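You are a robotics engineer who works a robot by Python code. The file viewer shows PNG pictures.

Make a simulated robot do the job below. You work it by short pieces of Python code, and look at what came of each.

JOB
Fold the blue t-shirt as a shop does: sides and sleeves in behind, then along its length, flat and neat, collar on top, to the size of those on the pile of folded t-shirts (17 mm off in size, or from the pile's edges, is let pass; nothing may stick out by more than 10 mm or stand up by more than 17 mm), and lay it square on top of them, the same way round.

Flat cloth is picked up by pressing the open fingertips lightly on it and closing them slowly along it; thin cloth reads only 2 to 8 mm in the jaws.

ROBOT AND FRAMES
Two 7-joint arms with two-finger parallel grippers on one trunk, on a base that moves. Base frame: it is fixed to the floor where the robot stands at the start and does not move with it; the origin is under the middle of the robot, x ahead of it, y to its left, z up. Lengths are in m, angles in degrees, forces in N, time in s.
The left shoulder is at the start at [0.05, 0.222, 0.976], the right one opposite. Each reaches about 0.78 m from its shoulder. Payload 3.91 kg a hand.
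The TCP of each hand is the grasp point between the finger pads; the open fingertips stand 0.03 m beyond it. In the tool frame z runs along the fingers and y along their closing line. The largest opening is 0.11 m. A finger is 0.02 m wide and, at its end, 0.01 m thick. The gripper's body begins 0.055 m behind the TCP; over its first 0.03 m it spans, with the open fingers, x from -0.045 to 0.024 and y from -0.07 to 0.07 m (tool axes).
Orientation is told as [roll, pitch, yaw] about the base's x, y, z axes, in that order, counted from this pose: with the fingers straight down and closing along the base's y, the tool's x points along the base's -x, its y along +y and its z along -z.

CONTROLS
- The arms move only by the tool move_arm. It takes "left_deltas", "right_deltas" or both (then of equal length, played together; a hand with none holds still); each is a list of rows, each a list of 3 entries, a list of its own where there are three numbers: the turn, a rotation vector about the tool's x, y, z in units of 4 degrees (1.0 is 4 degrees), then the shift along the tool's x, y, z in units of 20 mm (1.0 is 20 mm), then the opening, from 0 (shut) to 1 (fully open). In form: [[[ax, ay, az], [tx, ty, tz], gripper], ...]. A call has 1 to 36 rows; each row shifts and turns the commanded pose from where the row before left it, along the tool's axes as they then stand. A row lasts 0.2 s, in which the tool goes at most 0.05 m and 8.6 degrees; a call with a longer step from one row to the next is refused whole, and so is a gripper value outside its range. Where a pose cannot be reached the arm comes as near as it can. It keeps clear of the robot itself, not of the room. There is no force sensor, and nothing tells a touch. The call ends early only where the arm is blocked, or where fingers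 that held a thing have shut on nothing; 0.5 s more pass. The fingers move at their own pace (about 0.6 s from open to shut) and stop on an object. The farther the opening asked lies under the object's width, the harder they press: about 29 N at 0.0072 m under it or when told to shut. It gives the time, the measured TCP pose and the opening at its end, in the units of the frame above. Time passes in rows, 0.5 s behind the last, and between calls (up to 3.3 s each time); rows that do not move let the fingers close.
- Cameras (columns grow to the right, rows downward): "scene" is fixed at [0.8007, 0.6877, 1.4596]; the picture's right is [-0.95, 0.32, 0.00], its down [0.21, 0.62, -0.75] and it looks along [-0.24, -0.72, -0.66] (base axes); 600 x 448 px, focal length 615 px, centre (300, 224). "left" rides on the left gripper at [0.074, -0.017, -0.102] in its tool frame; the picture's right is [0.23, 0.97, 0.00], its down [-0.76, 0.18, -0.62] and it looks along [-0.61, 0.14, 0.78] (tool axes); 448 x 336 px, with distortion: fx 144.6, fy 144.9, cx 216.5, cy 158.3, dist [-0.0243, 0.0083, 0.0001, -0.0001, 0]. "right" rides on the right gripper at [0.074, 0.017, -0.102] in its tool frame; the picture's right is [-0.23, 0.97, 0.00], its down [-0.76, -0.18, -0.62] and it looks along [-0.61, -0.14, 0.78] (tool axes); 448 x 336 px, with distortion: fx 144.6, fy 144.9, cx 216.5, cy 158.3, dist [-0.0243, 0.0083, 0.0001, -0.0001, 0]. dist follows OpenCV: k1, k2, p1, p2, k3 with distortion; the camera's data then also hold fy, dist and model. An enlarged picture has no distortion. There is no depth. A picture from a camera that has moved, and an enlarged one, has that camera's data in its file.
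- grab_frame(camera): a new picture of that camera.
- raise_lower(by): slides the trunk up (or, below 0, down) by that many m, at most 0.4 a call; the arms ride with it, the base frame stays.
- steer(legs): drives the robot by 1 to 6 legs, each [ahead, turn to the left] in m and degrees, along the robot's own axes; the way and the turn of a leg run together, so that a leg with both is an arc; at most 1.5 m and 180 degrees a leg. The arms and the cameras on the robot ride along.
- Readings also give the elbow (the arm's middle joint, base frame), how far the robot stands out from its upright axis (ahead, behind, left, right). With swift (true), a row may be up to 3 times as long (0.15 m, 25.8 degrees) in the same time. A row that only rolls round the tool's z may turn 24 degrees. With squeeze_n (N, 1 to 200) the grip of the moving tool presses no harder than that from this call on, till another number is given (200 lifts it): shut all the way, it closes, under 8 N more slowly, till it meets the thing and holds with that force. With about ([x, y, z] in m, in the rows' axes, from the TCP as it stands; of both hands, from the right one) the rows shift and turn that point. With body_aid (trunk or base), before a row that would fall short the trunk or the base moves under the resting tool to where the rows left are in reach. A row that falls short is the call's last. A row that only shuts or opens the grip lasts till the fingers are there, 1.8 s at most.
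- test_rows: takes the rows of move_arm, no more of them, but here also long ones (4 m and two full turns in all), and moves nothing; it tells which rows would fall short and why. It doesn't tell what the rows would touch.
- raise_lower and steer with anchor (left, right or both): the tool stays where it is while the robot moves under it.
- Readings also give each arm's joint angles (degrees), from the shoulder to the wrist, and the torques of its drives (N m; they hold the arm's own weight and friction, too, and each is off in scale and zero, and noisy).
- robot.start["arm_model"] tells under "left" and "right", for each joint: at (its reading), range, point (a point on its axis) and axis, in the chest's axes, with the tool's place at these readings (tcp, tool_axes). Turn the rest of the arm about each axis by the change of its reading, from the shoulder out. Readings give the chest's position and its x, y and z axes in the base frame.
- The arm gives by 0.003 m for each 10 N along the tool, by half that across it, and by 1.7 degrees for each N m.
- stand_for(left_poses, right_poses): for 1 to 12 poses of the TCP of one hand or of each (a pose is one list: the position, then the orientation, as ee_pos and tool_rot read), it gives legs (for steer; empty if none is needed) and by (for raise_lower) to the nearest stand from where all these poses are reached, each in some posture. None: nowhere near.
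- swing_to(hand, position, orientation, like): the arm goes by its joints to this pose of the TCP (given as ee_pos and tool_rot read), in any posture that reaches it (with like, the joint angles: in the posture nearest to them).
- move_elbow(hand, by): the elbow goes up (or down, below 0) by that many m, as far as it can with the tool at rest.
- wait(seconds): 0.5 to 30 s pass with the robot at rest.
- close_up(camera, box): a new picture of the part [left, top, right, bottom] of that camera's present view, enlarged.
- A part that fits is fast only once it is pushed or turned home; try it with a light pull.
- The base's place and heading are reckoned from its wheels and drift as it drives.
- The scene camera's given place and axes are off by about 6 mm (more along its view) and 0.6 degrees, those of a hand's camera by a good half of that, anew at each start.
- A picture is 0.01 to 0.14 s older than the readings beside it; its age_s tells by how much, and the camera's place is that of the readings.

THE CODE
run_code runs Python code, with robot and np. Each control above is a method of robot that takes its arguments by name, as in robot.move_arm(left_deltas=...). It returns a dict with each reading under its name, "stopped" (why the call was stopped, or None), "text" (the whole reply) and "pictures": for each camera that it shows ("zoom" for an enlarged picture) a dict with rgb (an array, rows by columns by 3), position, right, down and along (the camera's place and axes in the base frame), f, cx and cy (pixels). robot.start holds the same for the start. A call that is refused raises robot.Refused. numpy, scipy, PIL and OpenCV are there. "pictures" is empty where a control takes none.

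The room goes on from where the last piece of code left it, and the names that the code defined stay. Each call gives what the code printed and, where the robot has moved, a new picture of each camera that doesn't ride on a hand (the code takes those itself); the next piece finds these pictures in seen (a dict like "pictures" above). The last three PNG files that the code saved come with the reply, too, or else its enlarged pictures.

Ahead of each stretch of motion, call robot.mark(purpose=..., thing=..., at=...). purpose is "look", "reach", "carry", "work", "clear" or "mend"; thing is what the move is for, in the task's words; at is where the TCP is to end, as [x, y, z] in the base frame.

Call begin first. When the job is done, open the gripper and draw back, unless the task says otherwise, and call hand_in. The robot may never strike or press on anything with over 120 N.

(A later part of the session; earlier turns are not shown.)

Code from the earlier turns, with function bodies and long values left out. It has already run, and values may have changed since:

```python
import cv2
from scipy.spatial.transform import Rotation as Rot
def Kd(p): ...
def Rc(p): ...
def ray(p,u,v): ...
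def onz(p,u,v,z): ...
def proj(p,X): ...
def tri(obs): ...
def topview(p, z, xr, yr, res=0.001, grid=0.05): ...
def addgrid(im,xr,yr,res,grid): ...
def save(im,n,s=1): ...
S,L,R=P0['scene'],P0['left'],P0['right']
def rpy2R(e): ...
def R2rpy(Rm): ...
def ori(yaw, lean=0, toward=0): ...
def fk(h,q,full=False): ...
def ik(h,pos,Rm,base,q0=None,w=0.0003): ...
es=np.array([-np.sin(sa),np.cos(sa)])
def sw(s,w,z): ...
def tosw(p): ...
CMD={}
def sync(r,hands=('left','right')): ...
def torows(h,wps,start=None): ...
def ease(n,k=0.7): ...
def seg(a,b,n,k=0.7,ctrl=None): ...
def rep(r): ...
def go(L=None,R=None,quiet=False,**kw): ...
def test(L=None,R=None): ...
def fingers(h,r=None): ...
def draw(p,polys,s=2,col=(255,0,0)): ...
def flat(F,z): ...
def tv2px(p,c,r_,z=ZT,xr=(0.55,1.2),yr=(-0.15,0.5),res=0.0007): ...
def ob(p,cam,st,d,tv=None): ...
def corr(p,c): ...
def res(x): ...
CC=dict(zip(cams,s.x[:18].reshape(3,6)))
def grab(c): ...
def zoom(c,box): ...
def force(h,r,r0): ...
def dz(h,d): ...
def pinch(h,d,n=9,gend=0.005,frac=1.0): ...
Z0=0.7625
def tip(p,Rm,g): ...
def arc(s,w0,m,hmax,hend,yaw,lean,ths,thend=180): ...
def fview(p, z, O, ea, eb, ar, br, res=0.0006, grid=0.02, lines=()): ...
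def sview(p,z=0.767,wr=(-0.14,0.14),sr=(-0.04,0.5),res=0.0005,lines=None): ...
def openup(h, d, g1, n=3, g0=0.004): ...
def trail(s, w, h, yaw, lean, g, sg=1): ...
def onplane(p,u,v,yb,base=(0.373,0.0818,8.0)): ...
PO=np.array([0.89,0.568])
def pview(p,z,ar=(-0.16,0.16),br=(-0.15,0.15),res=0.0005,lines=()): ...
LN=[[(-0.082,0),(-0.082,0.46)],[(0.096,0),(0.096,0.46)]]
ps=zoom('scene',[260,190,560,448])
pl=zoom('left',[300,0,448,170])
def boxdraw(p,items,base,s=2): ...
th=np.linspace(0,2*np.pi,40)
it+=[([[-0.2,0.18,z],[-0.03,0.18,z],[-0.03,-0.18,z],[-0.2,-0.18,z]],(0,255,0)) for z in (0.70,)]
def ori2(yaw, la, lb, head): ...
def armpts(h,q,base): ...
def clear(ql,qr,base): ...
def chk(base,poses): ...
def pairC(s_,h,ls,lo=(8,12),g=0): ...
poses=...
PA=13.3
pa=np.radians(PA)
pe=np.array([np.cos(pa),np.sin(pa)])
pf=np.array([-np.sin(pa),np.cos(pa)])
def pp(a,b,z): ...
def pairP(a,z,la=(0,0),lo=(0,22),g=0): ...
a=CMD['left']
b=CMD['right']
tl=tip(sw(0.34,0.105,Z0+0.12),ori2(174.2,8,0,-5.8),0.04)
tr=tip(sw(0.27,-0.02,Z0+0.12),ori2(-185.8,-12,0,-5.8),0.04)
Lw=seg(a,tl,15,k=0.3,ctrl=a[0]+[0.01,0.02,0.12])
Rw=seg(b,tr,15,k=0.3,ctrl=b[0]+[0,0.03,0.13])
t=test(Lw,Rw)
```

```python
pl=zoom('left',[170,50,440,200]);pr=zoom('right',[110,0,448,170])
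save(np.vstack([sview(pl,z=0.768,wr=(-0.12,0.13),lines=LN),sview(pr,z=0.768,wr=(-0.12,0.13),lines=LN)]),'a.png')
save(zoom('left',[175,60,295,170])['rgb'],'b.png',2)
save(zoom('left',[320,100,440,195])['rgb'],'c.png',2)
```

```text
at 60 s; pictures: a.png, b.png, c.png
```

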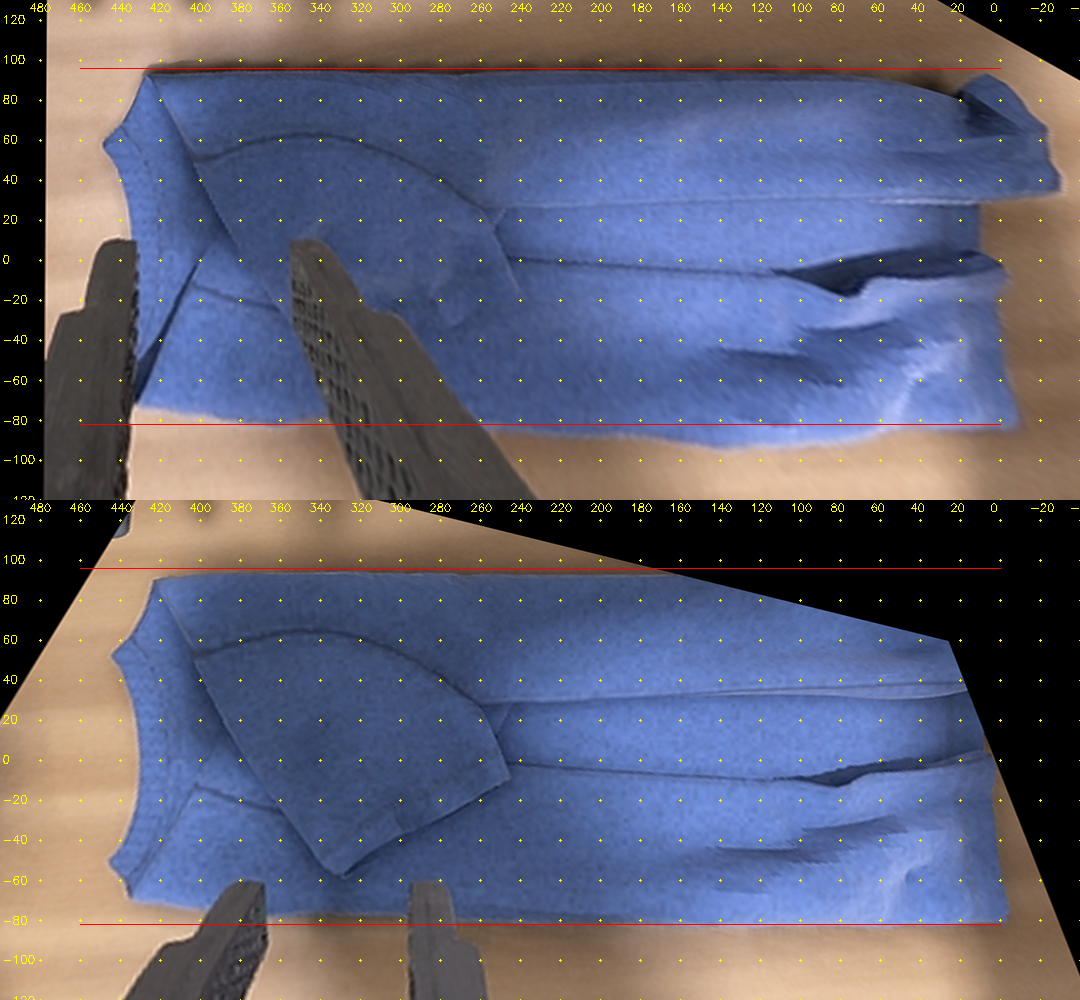

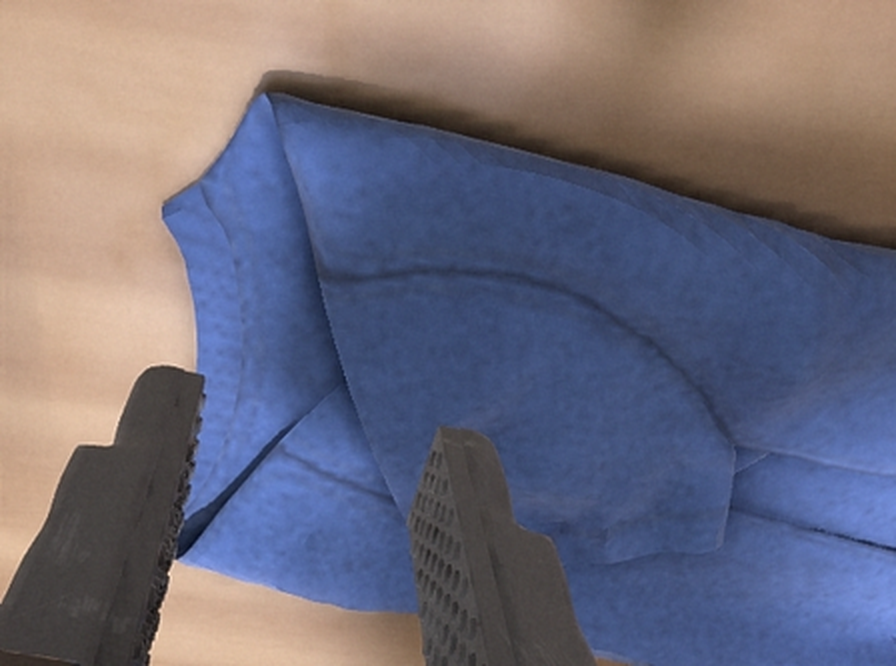

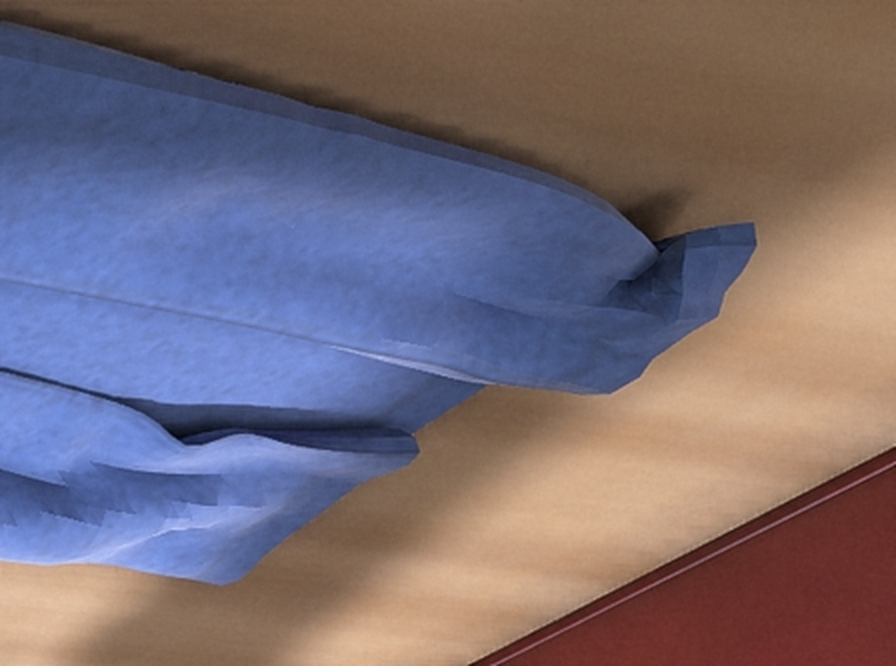

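```python
def hl(s_,h,ls,g=0,w=0.072,lo=8): return tip(sw(s_,w,Z0+h),ori2(182.2,lo,ls,2.2),g)
def hr(s_,h,ls,g=0,w=-0.052,lo=12): return tip(sw(s_,w,Z0+h),ori2(-177.8,-lo,ls,2.2),g)
Lw=seg(CMD['left'],hl(0.401,0.03,3,0.038),8,k=0.5)+[hl(0.401,h,3,0.038) for h in (0.018,0.009,0.003,-0.0002)]
b=hr(0.409,0.03,2.5,0.038)
Rw=seg(CMD['right'],b,8,k=0.5,ctrl=b[0]+[0,-0.02,0.06])+[hr(0.409,h,2.5,0.038) for h in (0.018,0.009,0.003,0.0004)]
t=test(Lw,Rw)
if 'every row is in reach' in t['text']:
    r=go(Lw,Rw)
    save(zoom('left',[150,50,290,170])['rgb'],'l.png',2);save(zoom('right',[150,50,290,170])['rgb'],'r.png',2)
```

```text
every row is in reach
left [0.9339, 0.3592, 0.7943] [3.1, -8.0, -178.0] gap 0.0381 err mm [-0.3  0.   2.3] 
    q [111.2, 21.7, -124.6, 77.3, -56.5, 75.8, 29.4] tq [16.91, -0.39, 5.27, -1.27, 0.4, -0.15, -0.04] elb [0.713, 0.489, 1.0699]
right [0.7992, 0.3619, 0.7955] [2.0, 12.4, -177.5] gap 0.0386 err mm [-0.4  0.1  3.3] 
    q [97.3, -20.3, -96.5, 72.7, -92.1, 88.7, 106.3] tq [10.66, 0.86, 3.75, 0.03, 0.14, -0.06, -0.01] elb [0.827, 0.088, 1.01]
t 63.3 base [0.4904, 0.0976, 15.6] chest [0.4915, 0.0981, 0.9782]
at 63 s; pictures: scene, l.png, r.png
```

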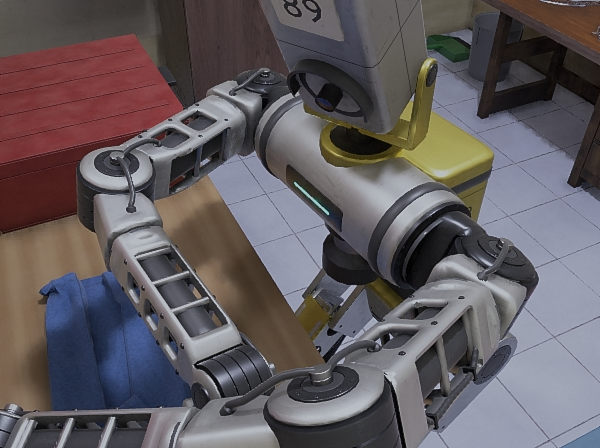

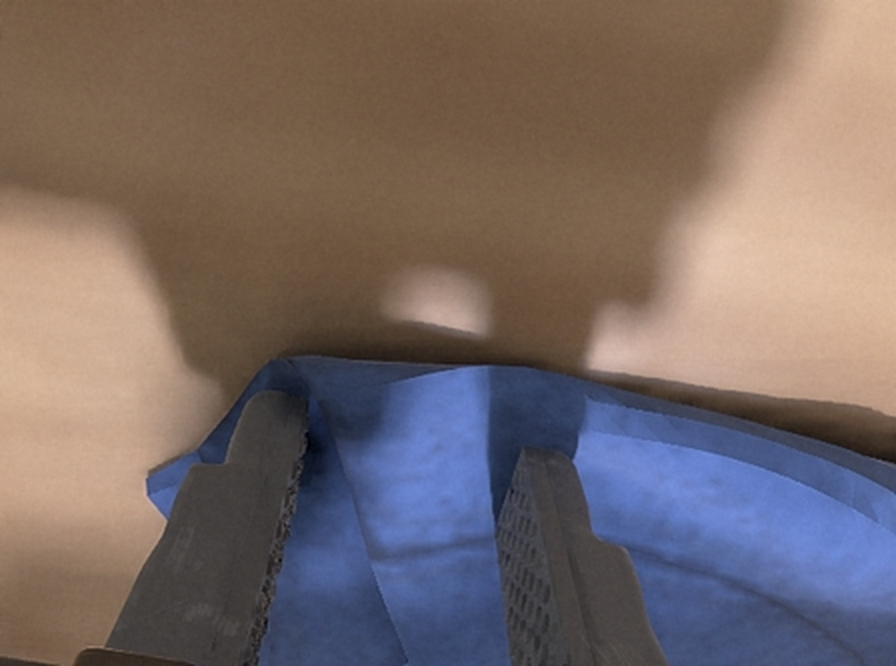

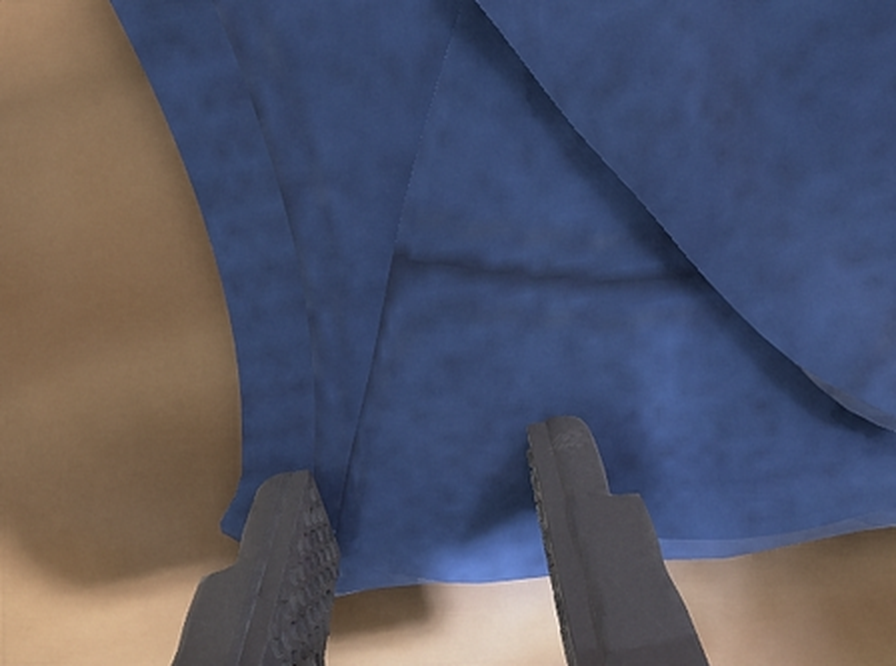

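```python
robot.mark(purpose="work",thing="blue t-shirt, folded along its length",at=sw(0.06,0.072,0.815).tolist())
r=go(pinch('left',-es,n=9,gend=0.006),pinch('right',-es,n=9,gend=0.006))
save(zoom('left',[150,50,290,170])['rgb'],'l.png',2);save(zoom('right',[150,50,290,170])['rgb'],'r.png',2)
def tipof(h): p,Rm,g=CMD[h]; return p+0.03*Rm[:,2]
sl0=tosw(tipof('left'))[0]; sr0=tosw(tipof('right'))[0]; print(sl0,sr0)
M=0.221
def foldpt(s0,u,hend=0.022):
    # u from 1 (start) to -1 (end)
    r_=s0-M; k=0.45 if u>0 else 0.28+0.17*(1+u)
    h=r_*((1-k)*(1-abs(u))+k*np.sqrt(max(0,1-u*u)))+hend*(1-u)/2
    return M+r_*u,h
US=[0.995,0.97,0.92,0.85,0.76,0.65,0.53,0.41,0.29,0.18,0.09,0.03]
Lw=[hl(*foldpt(sl0,u),3*u) for u in US];Rw=[hr(*foldpt(sr0,u),2.5*u) for u in US]
t=test(Lw,Rw)
```

```text
left [0.935, 0.3438, 0.7946] [3.0, -7.6, -177.7] gap 0.0024 err mm [0.2 0.6 2.6] 
    q [111.3, 20.1, -124.1, 77.9, -56.5, 75.1, 31.8] tq [16.43, -0.53, 4.77, -1.02, 0.29, -0.14, -0.01] elb [0.717, 0.482, 1.071]
right [0.7999, 0.3465, 0.7947] [2.5, 12.2, -177.4] gap 0.0043 err mm [-0.3  0.7  2.5] 
    q [97.5, -17.5, -96.6, 77.3, -91.9, 89.0, 107.8] tq [10.97, 1.32, 3.65, -0.15, 0.1, 0.24, -0.05] elb [0.836, 0.076, 1.012]
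t 70.6 base [0.4904, 0.0976, 15.6] chest [0.4915, 0.0983, 0.978]
0.38499999999999995 0.3929999999999999
every row is in reach
at 71 s; pictures: scene, l.png, r.png
```

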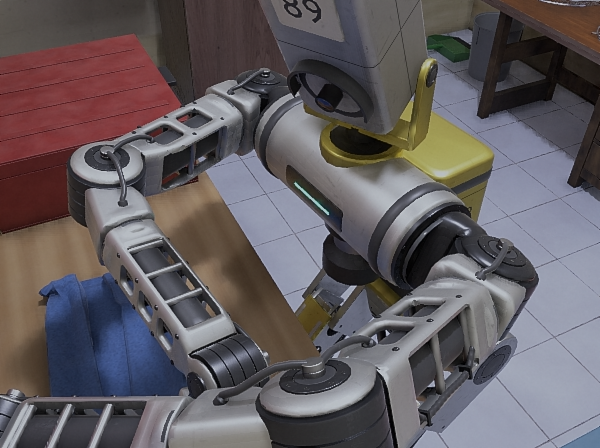

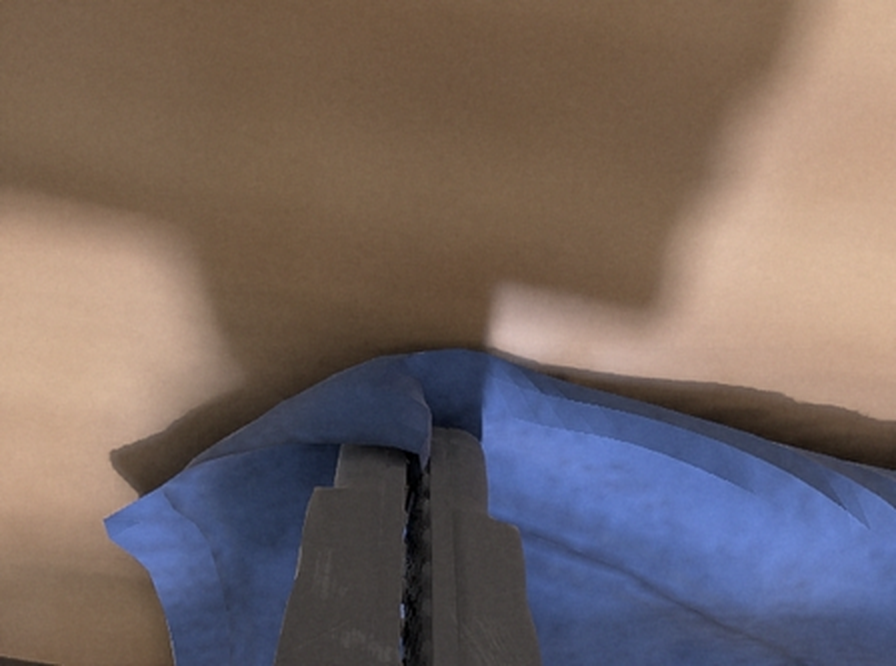

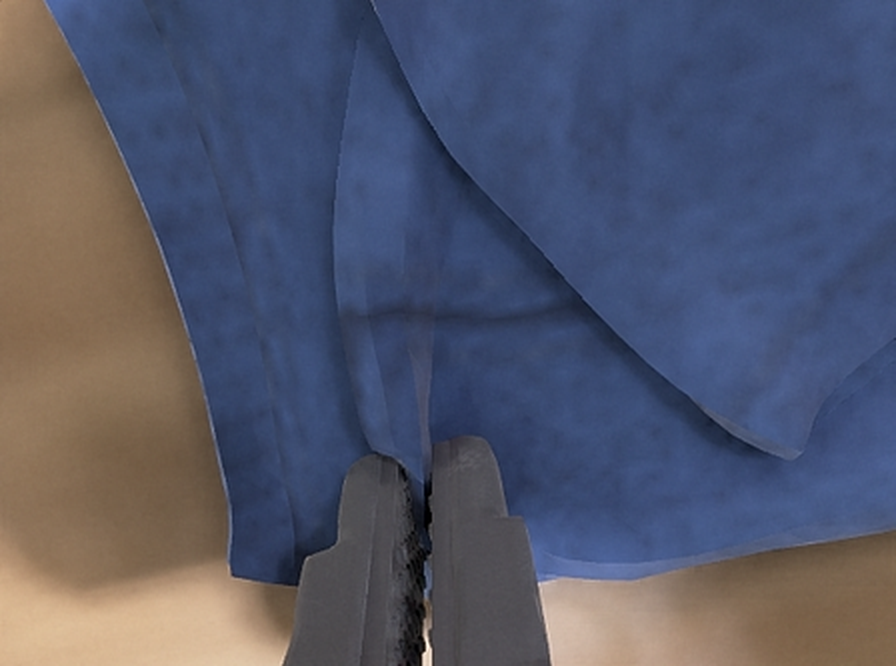

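```python
r=go(Lw[:6],Rw[:6])
save(grab('left')['rgb'],'l.png',2);save(grab('right')['rgb'],'r.png',2)
```

```text
left [0.937, 0.2859, 0.8839] [2.0, -8.3, -177.9] gap 0.0024 err mm [-0.   0.6  0.2] 
    q [118.4, 12.8, -117.7, 73.3, -50.5, 85.7, 36.5] tq [19.28, 0.67, 6.19, -2.42, 0.44, 0.07, -0.05] elb [0.721, 0.444, 1.11]
right [0.8021, 0.2849, 0.8879] [1.6, 11.9, -177.4] gap 0.0043 err mm [-0.4 -0.3  0.3] 
    q [106.5, -4.7, -86.8, 92.6, -84.0, 96.7, 110.4] tq [14.05, 3.11, 5.96, -0.86, -0.25, 0.01, 0.02] elb [0.86, 0.017, 1.063]
t 72.3 base [0.4904, 0.0976, 15.6] chest [0.4921, 0.0987, 0.9779]
at 73 s; pictures: scene, l.png, r.png
```

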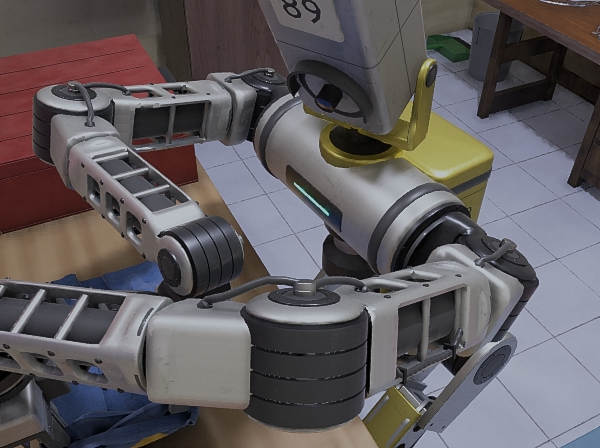

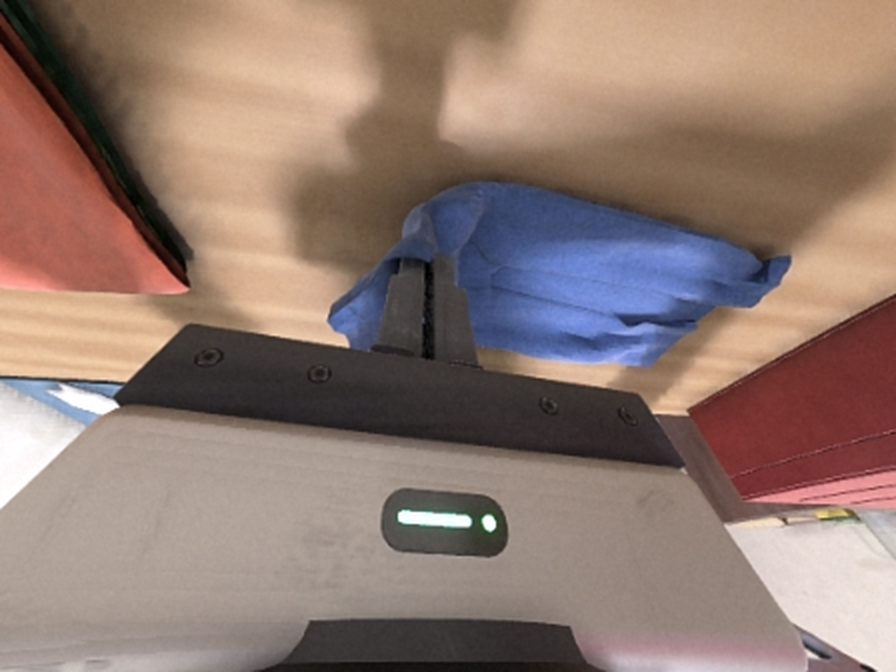

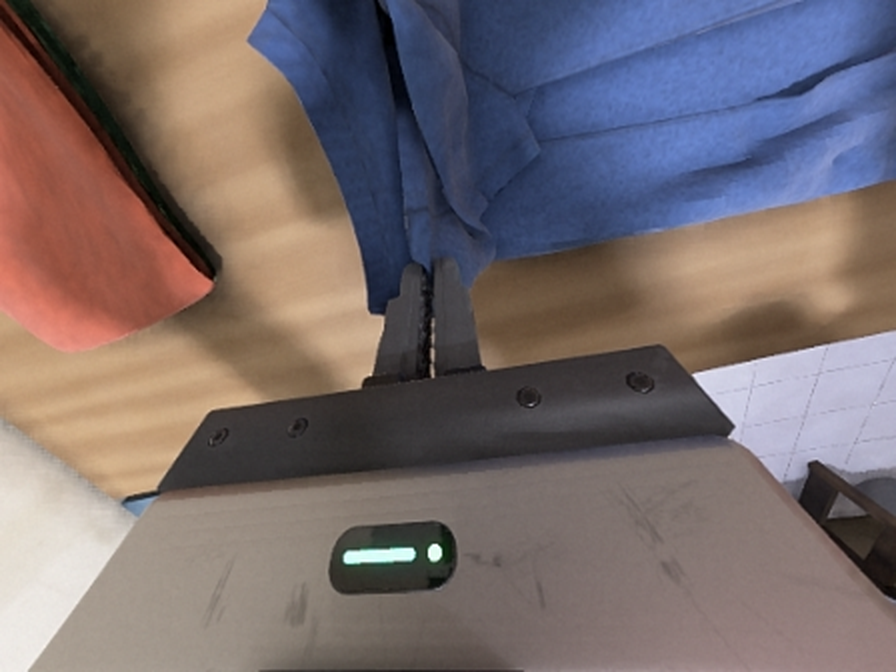

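```python
r=go(Lw[6:],Rw[6:],quiet=True)
save(grab('right')['rgb'],'r0.png',2)
r=robot.steer(legs=[[0,-20]],anchor='both');rep(r);print(r['text'][-200:])
save(grab('left')['rgb'],'l.png',2);save(grab('right')['rgb'],'r.png',2)
```

```text
STOPPED stopped in leg 1: the robot was blocked (the scanner: something stands in the base's way); the commanded pose is now the measured one
left [0.9415, 0.1812, 0.9637] [0.1, -8.1, -178.1] gap 0.0024 err mm [ 0.6 -1.5 -0.4] 
    q [130.8, 22.0, -118.3, 81.8, -45.0, 91.5, 54.1] tq [17.58, 0.09, 5.8, -2.51, 0.27, 0.01, -0.01] elb [0.779, 0.401, 1.155]
right [0.8071, 0.1775, 0.9714] [0.3, 12.1, -178.1] gap 0.0043 err mm [ 0.5 -0.3 -0.2] 
    q [118.5, -2.3, -80.3, 95.1, -72.8, 96.4, 95.0] tq [12.03, 4.22, 5.6, -1.81, -0.19, 0.01, -0.02] elb [0.79, -0.109, 1.123]
t 80.9 base [0.4953, 0.1023, -3.4] chest [0.4921, 0.0985, 0.9781]
: [[0.9985, -0.0553, 0.0], [0.0553, 0.9985, 0.0], [0.0, 0.0, 1.0]]
stopped in leg 1: the robot was blocked (the scanner: something stands in the base's way); the commanded pose is now the measured one
at 81 s; pictures: scene, r0.png, l.png, r.png
```

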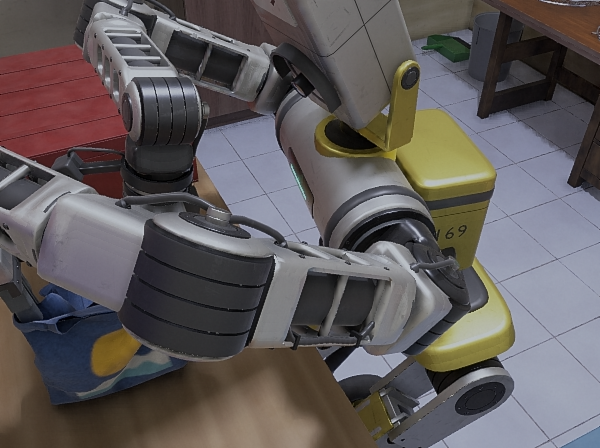

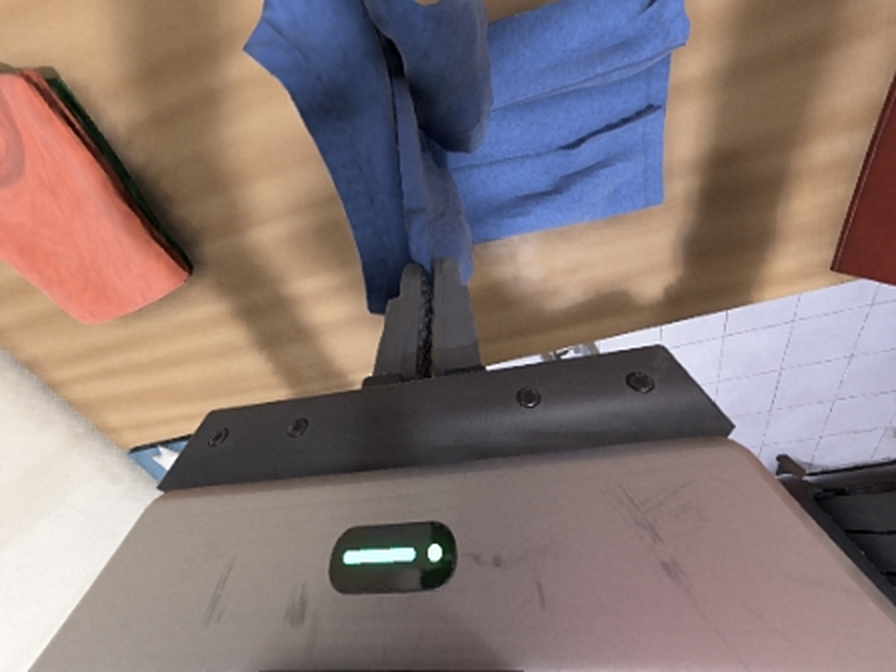

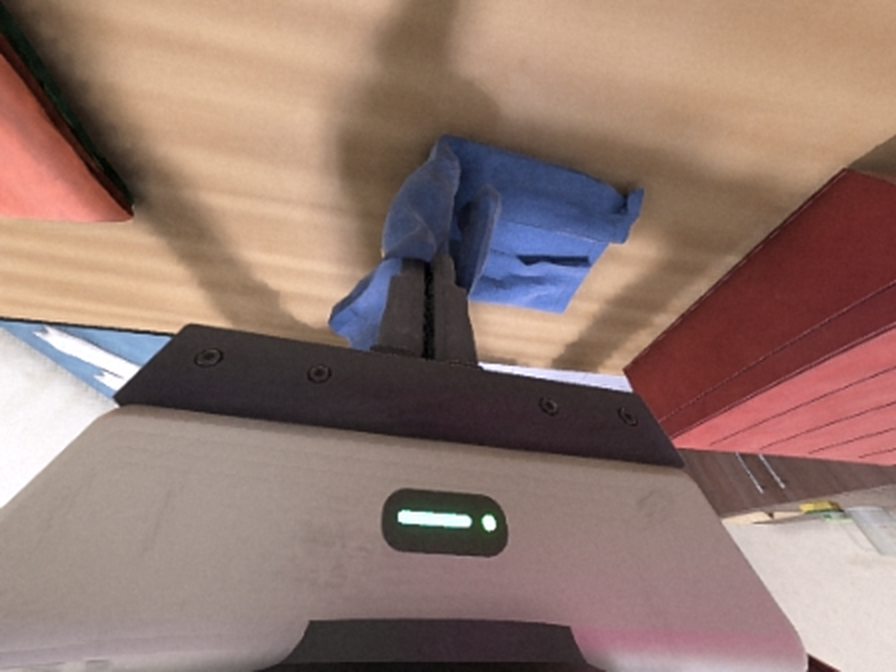

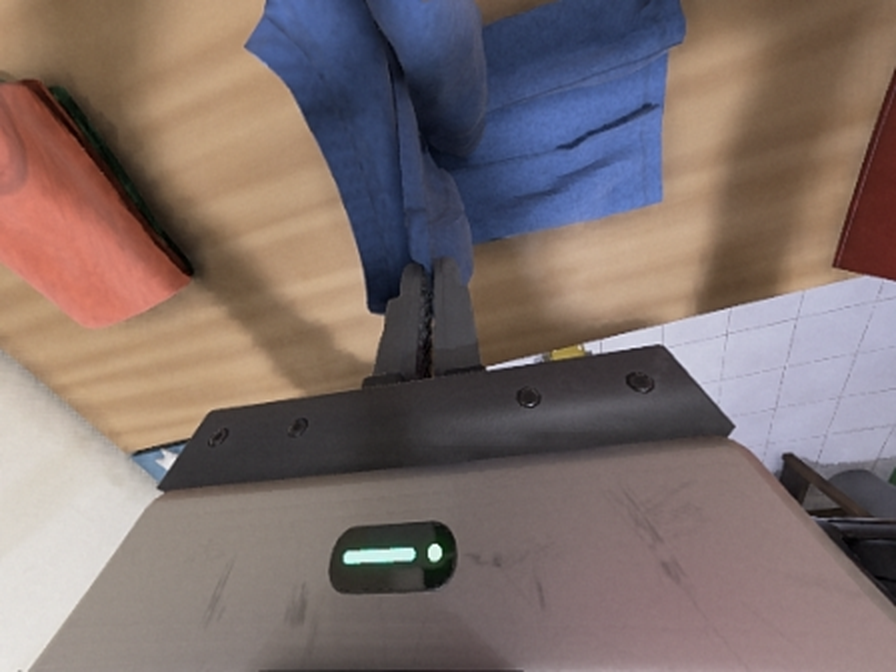

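```python
sync(r)
save(zoom('right',[170,0,290,140])['rgb'],'r.png',2);save(zoom('left',[180,60,330,175])['rgb'],'l.png',2)
save(zoom('scene',[0,260,220,425])['rgb'],'c.png',2)
```

```text
at 81 s; pictures: r.png, l.png, c.png
```

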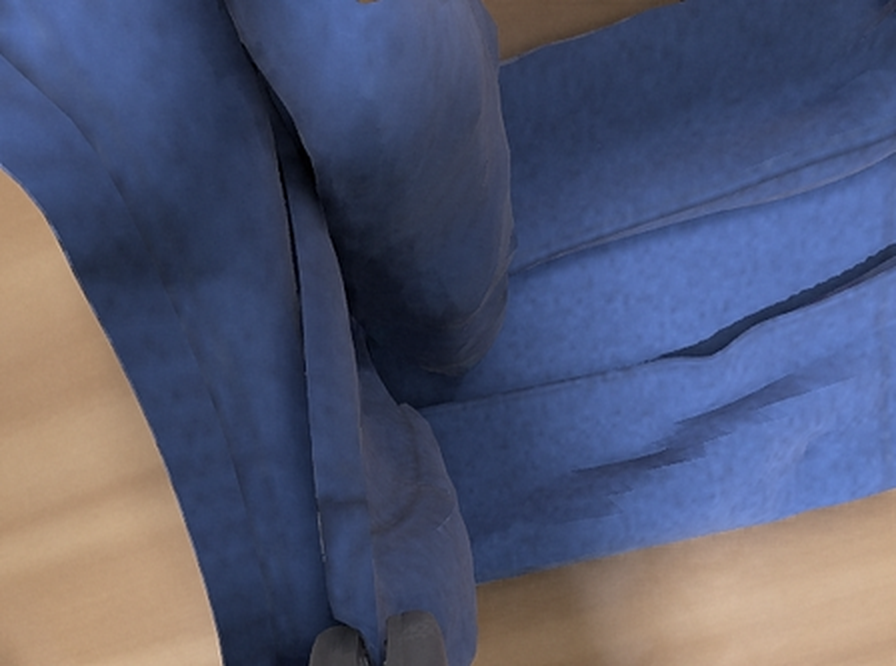

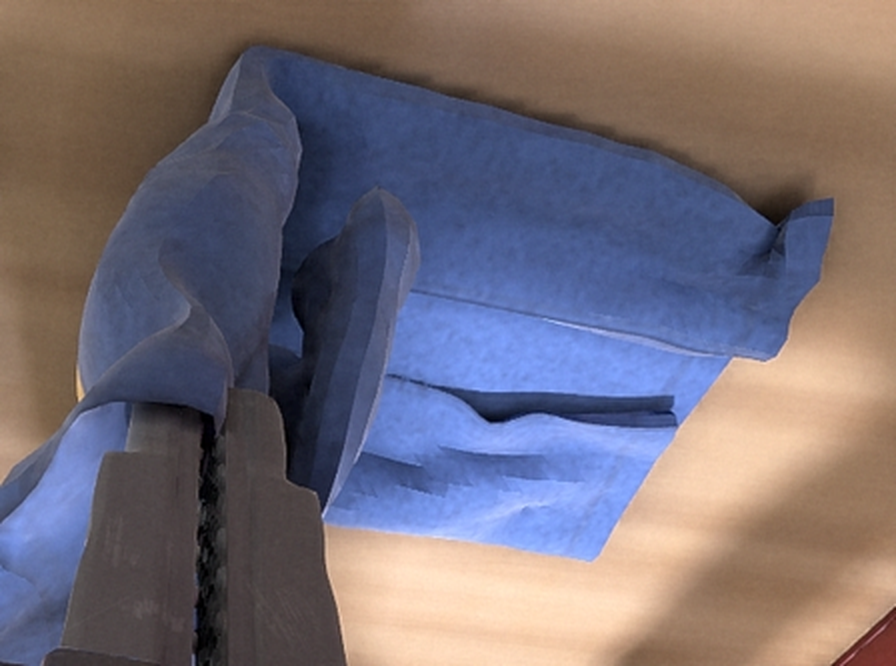

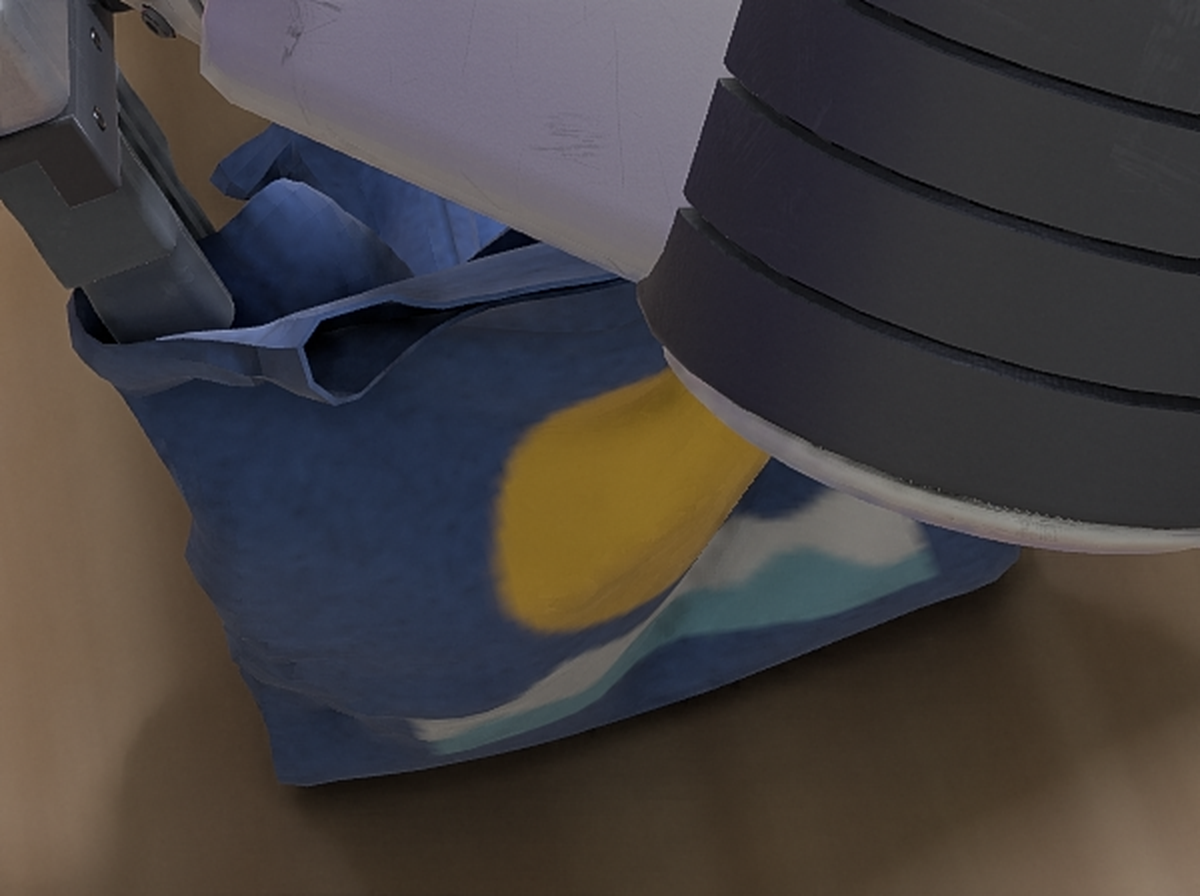

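```python
US=[-0.06,-0.17,-0.29,-0.41,-0.53,-0.64,-0.74,-0.83,-0.90,-0.955,-0.985,-1.0]
Lw=[hl(*foldpt(sl0,u,0.026),15*u) for u in US];Rw=[hr(*foldpt(sr0,u,0.026),15*u) for u in US]
t=test(Lw,Rw)
if 'every row is in reach' in t['text']:
    r=go(Lw[:6],Rw[:6])
    save(grab('left')['rgb'],'l.png',2);save(grab('right')['rgb'],'r.png',2);save(zoom('scene',[0,240,240,420])['rgb'],'c.png',1.5)
```

```text
every row is in reach
left [0.9455, 0.0681, 0.8946] [-9.4, -7.9, -177.0] gap 0.0024 err mm [ 0.2  0.2 -0.4] 
    q [120.7, -2.1, -119.0, 65.7, -46.6, 91.3, 61.0] tq [19.85, 2.69, 5.12, -2.37, 0.14, 0.05, 0.06] elb [0.812, 0.275, 1.121]
right [0.8108, 0.0585, 0.898] [-10.0, 12.0, -178.8] gap 0.0043 err mm [-0.5  0.9 -0.6] 
    q [105.8, 28.0, -82.4, 125.5, -82.6, 84.8, 93.8] tq [12.58, -0.26, 5.36, -1.47, -0.14, -0.04, -0.03] elb [0.784, -0.263, 1.055]
t 82.6 base [0.4953, 0.1023, -3.4] chest [0.492, 0.0987, 0.9781]
at 83 s; pictures: scene, l.png, r.png, c.png
```

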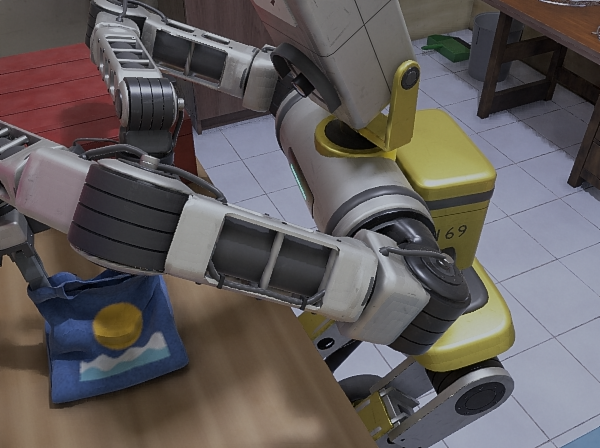

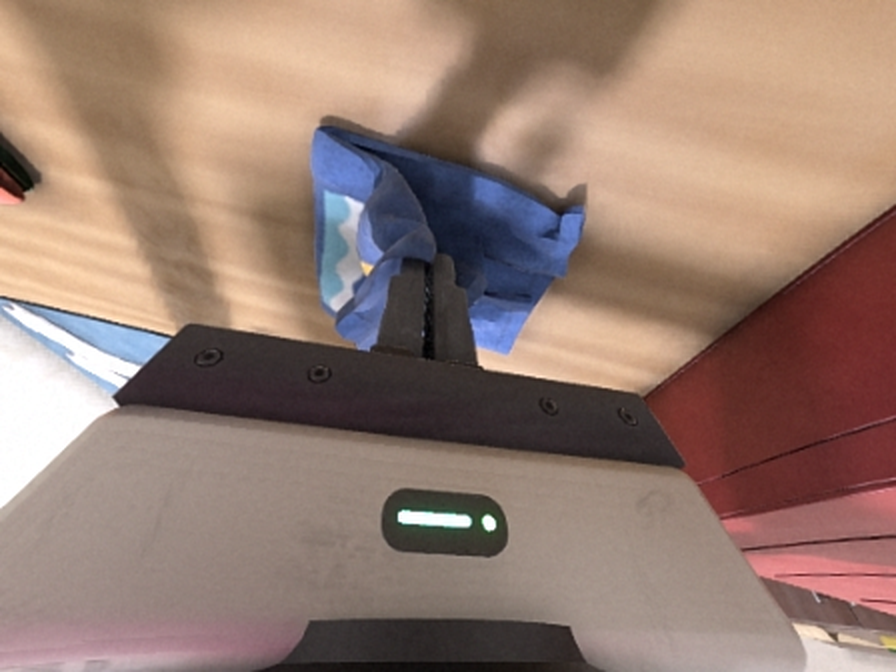

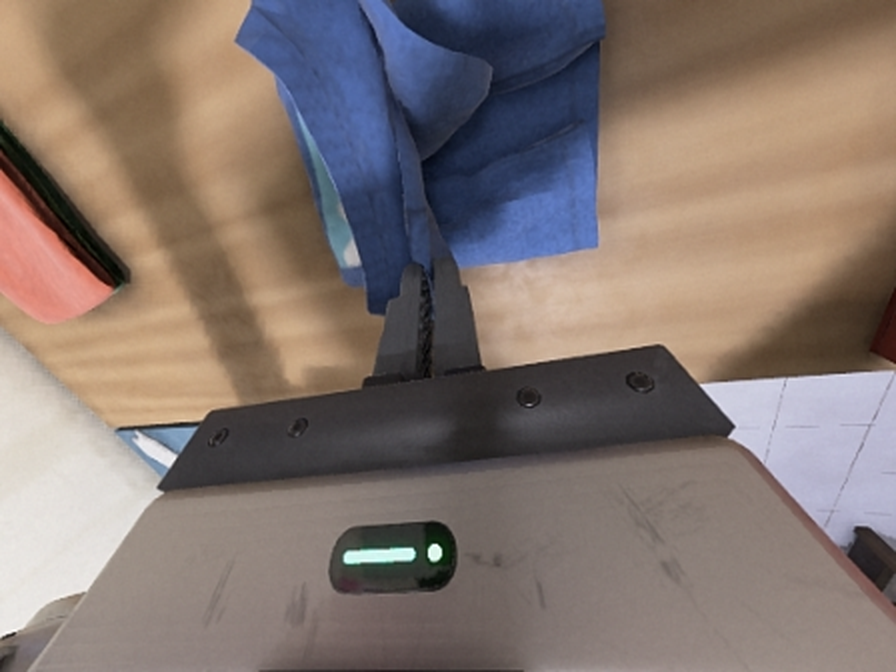

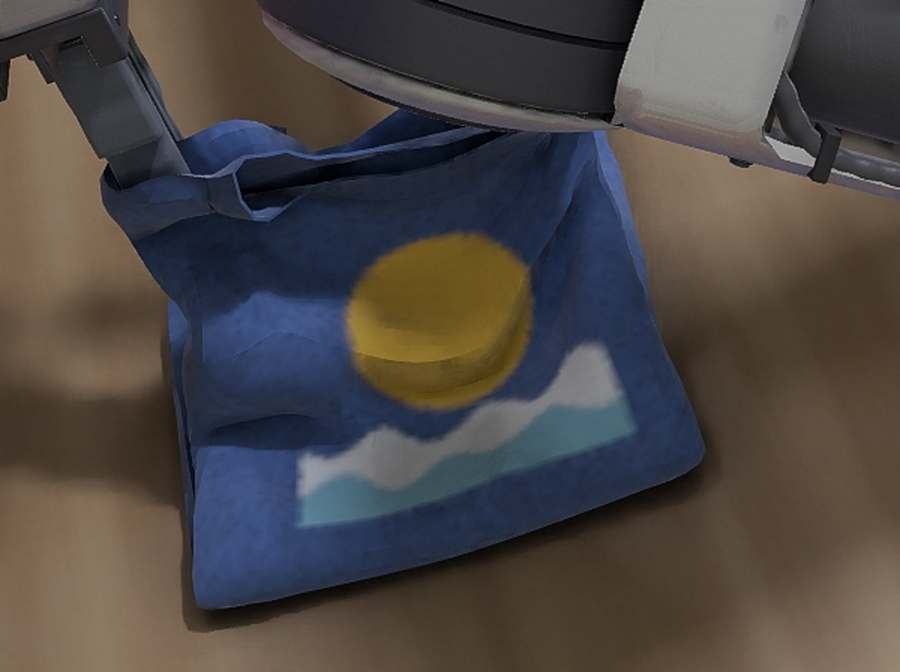

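```python
r=go(Lw[6:],Rw[6:])
save(grab('left')['rgb'],'l.png',2);save(grab('right')['rgb'],'r.png',2);save(zoom('scene',[0,240,240,420])['rgb'],'c.png',1.5)
```

```text
left [0.9478, 0.0064, 0.8171] [-15.2, -7.8, -176.7] gap 0.0024 err mm [ 0.1  0.3 -0.1] 
    q [107.4, -18.5, -121.5, 46.3, -52.0, 94.2, 61.0] tq [19.8, 2.9, 4.0, -2.26, 0.04, 0.12, -0.01] elb [0.815, 0.192, 1.051]
right [0.8134, -0.0065, 0.8164] [-15.1, 11.9, -179.5] gap 0.0043 err mm [-0.4  0.5 -0.4] 
    q [93.0, 47.0, -88.6, 136.0, -96.6, 75.0, 85.1] tq [11.11, -0.22, 4.99, -0.02, -0.15, -0.22, -0.07] elb [0.735, -0.342, 0.989]
t 84.8 base [0.4953, 0.1023, -3.4] chest [0.492, 0.0985, 0.9776]
at 85 s; pictures: scene, l.png, r.png, c.png
```

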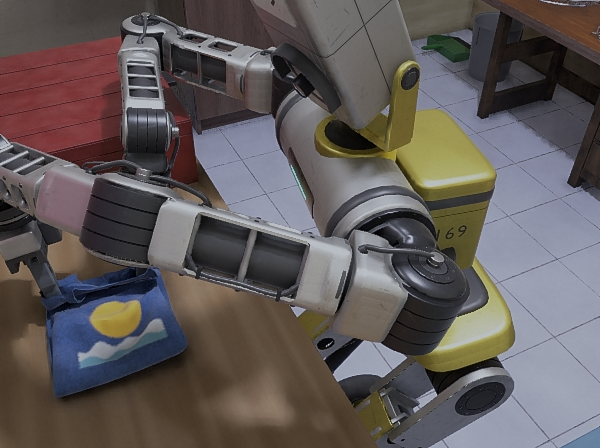

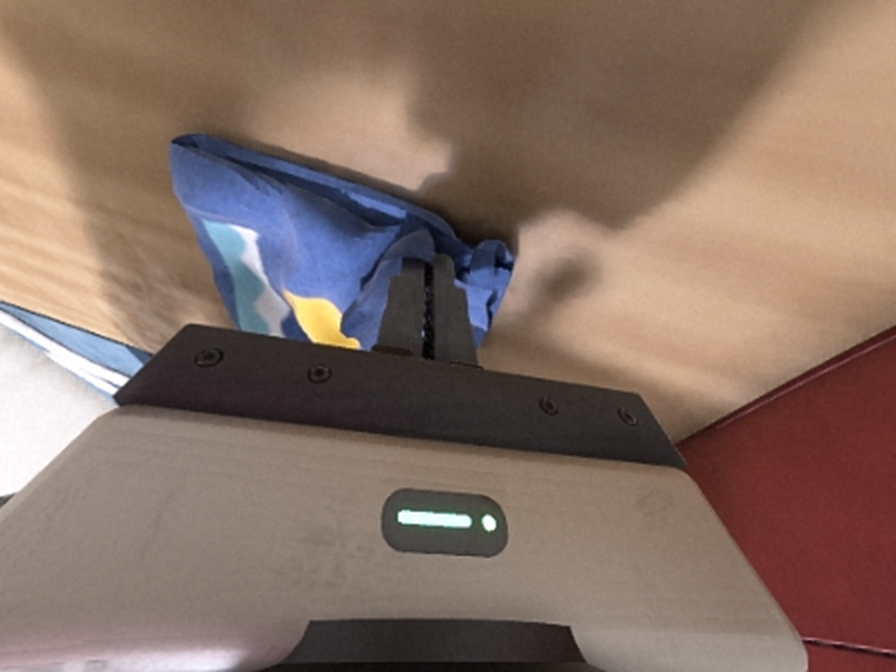

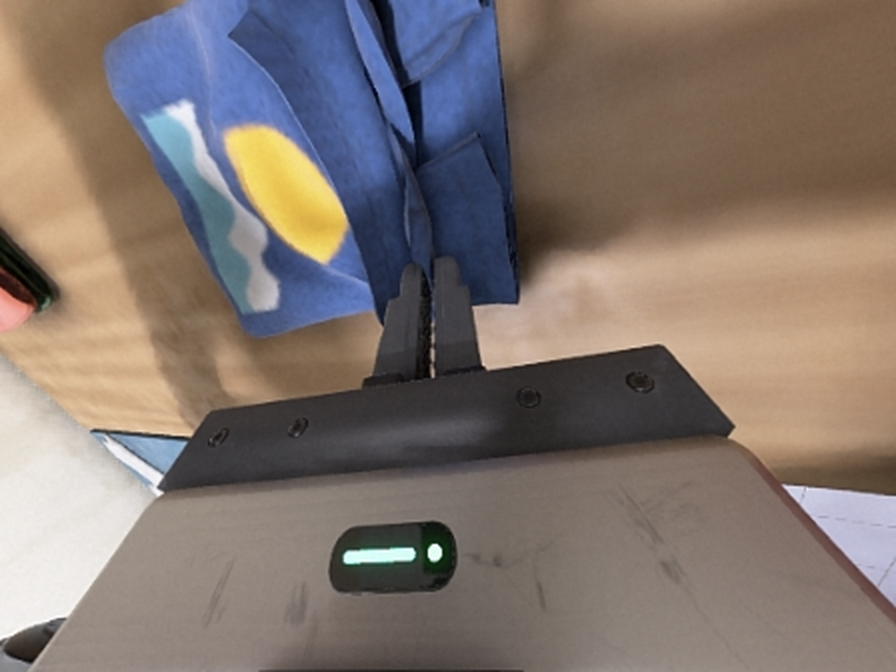

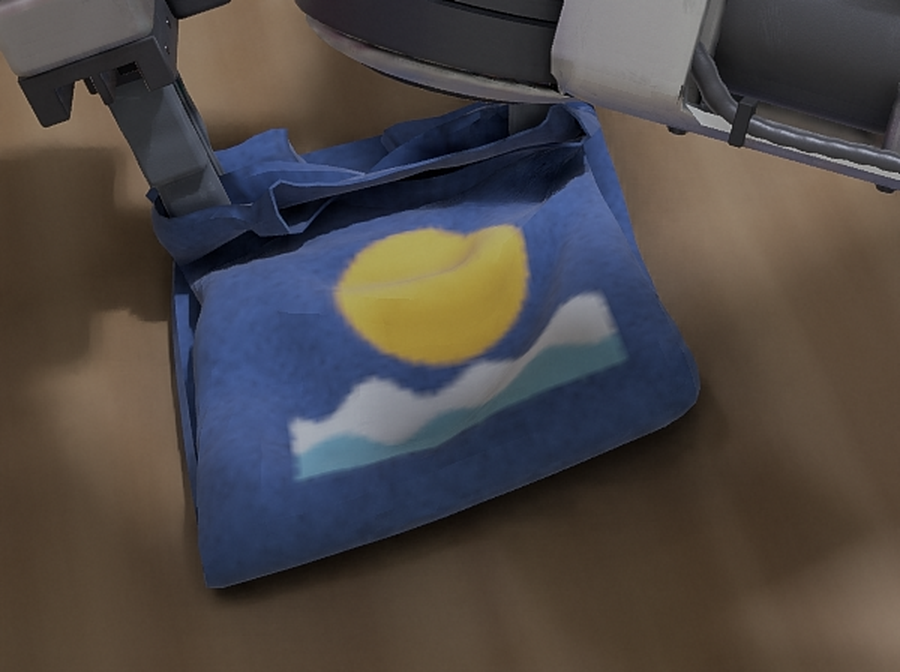

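```python
ps=zoom('scene',[0,240,240,420]);pl=zoom('left',[70,40,290,200]);pr=zoom('right',[30,0,290,190])
LN=[[(-0.078,-0.007),(-0.078,0.212),(0.096,0.212),(0.096,-0.007),(-0.078,-0.007)]]
V=lambda p,z=0.775:sview(p,z=z,wr=(-0.12,0.13),sr=(-0.04,0.25),res=0.0005,lines=LN)
save(np.vstack([np.hstack([V(ps),V(pl)]),np.hstack([V(pr),V(pr,0.765)])]),'a.png')
save(zoom('right',[150,0,280,160])['rgb'],'r.png',2);save(zoom('left',[160,80,280,180])['rgb'],'l.png',2)
Sc=corr(S,CC['scene']);b0=onz(Sc,198,181,0.76);o,d=ray(Sc,191,120);k=np.linalg.norm(b0[:2]-o[:2])/np.linalg.norm(d[:2]);print('box corner',b0,'top',o+k*d)
print({h:(CMD[h][0],tosw(tipof(h))) for h in CMD})
```

```text
box corner [ 0.6911 -0.2332  0.76  ] top [ 0.6892 -0.233   0.8909]
{'left': (array([0.9477, 0.0061, 0.8172]), array([0.057, 0.072])), 'right': (array([ 0.8138, -0.007 ,  0.8168]), array([ 0.049, -0.052]))}
at 85 s; pictures: a.png, r.png, l.png
```

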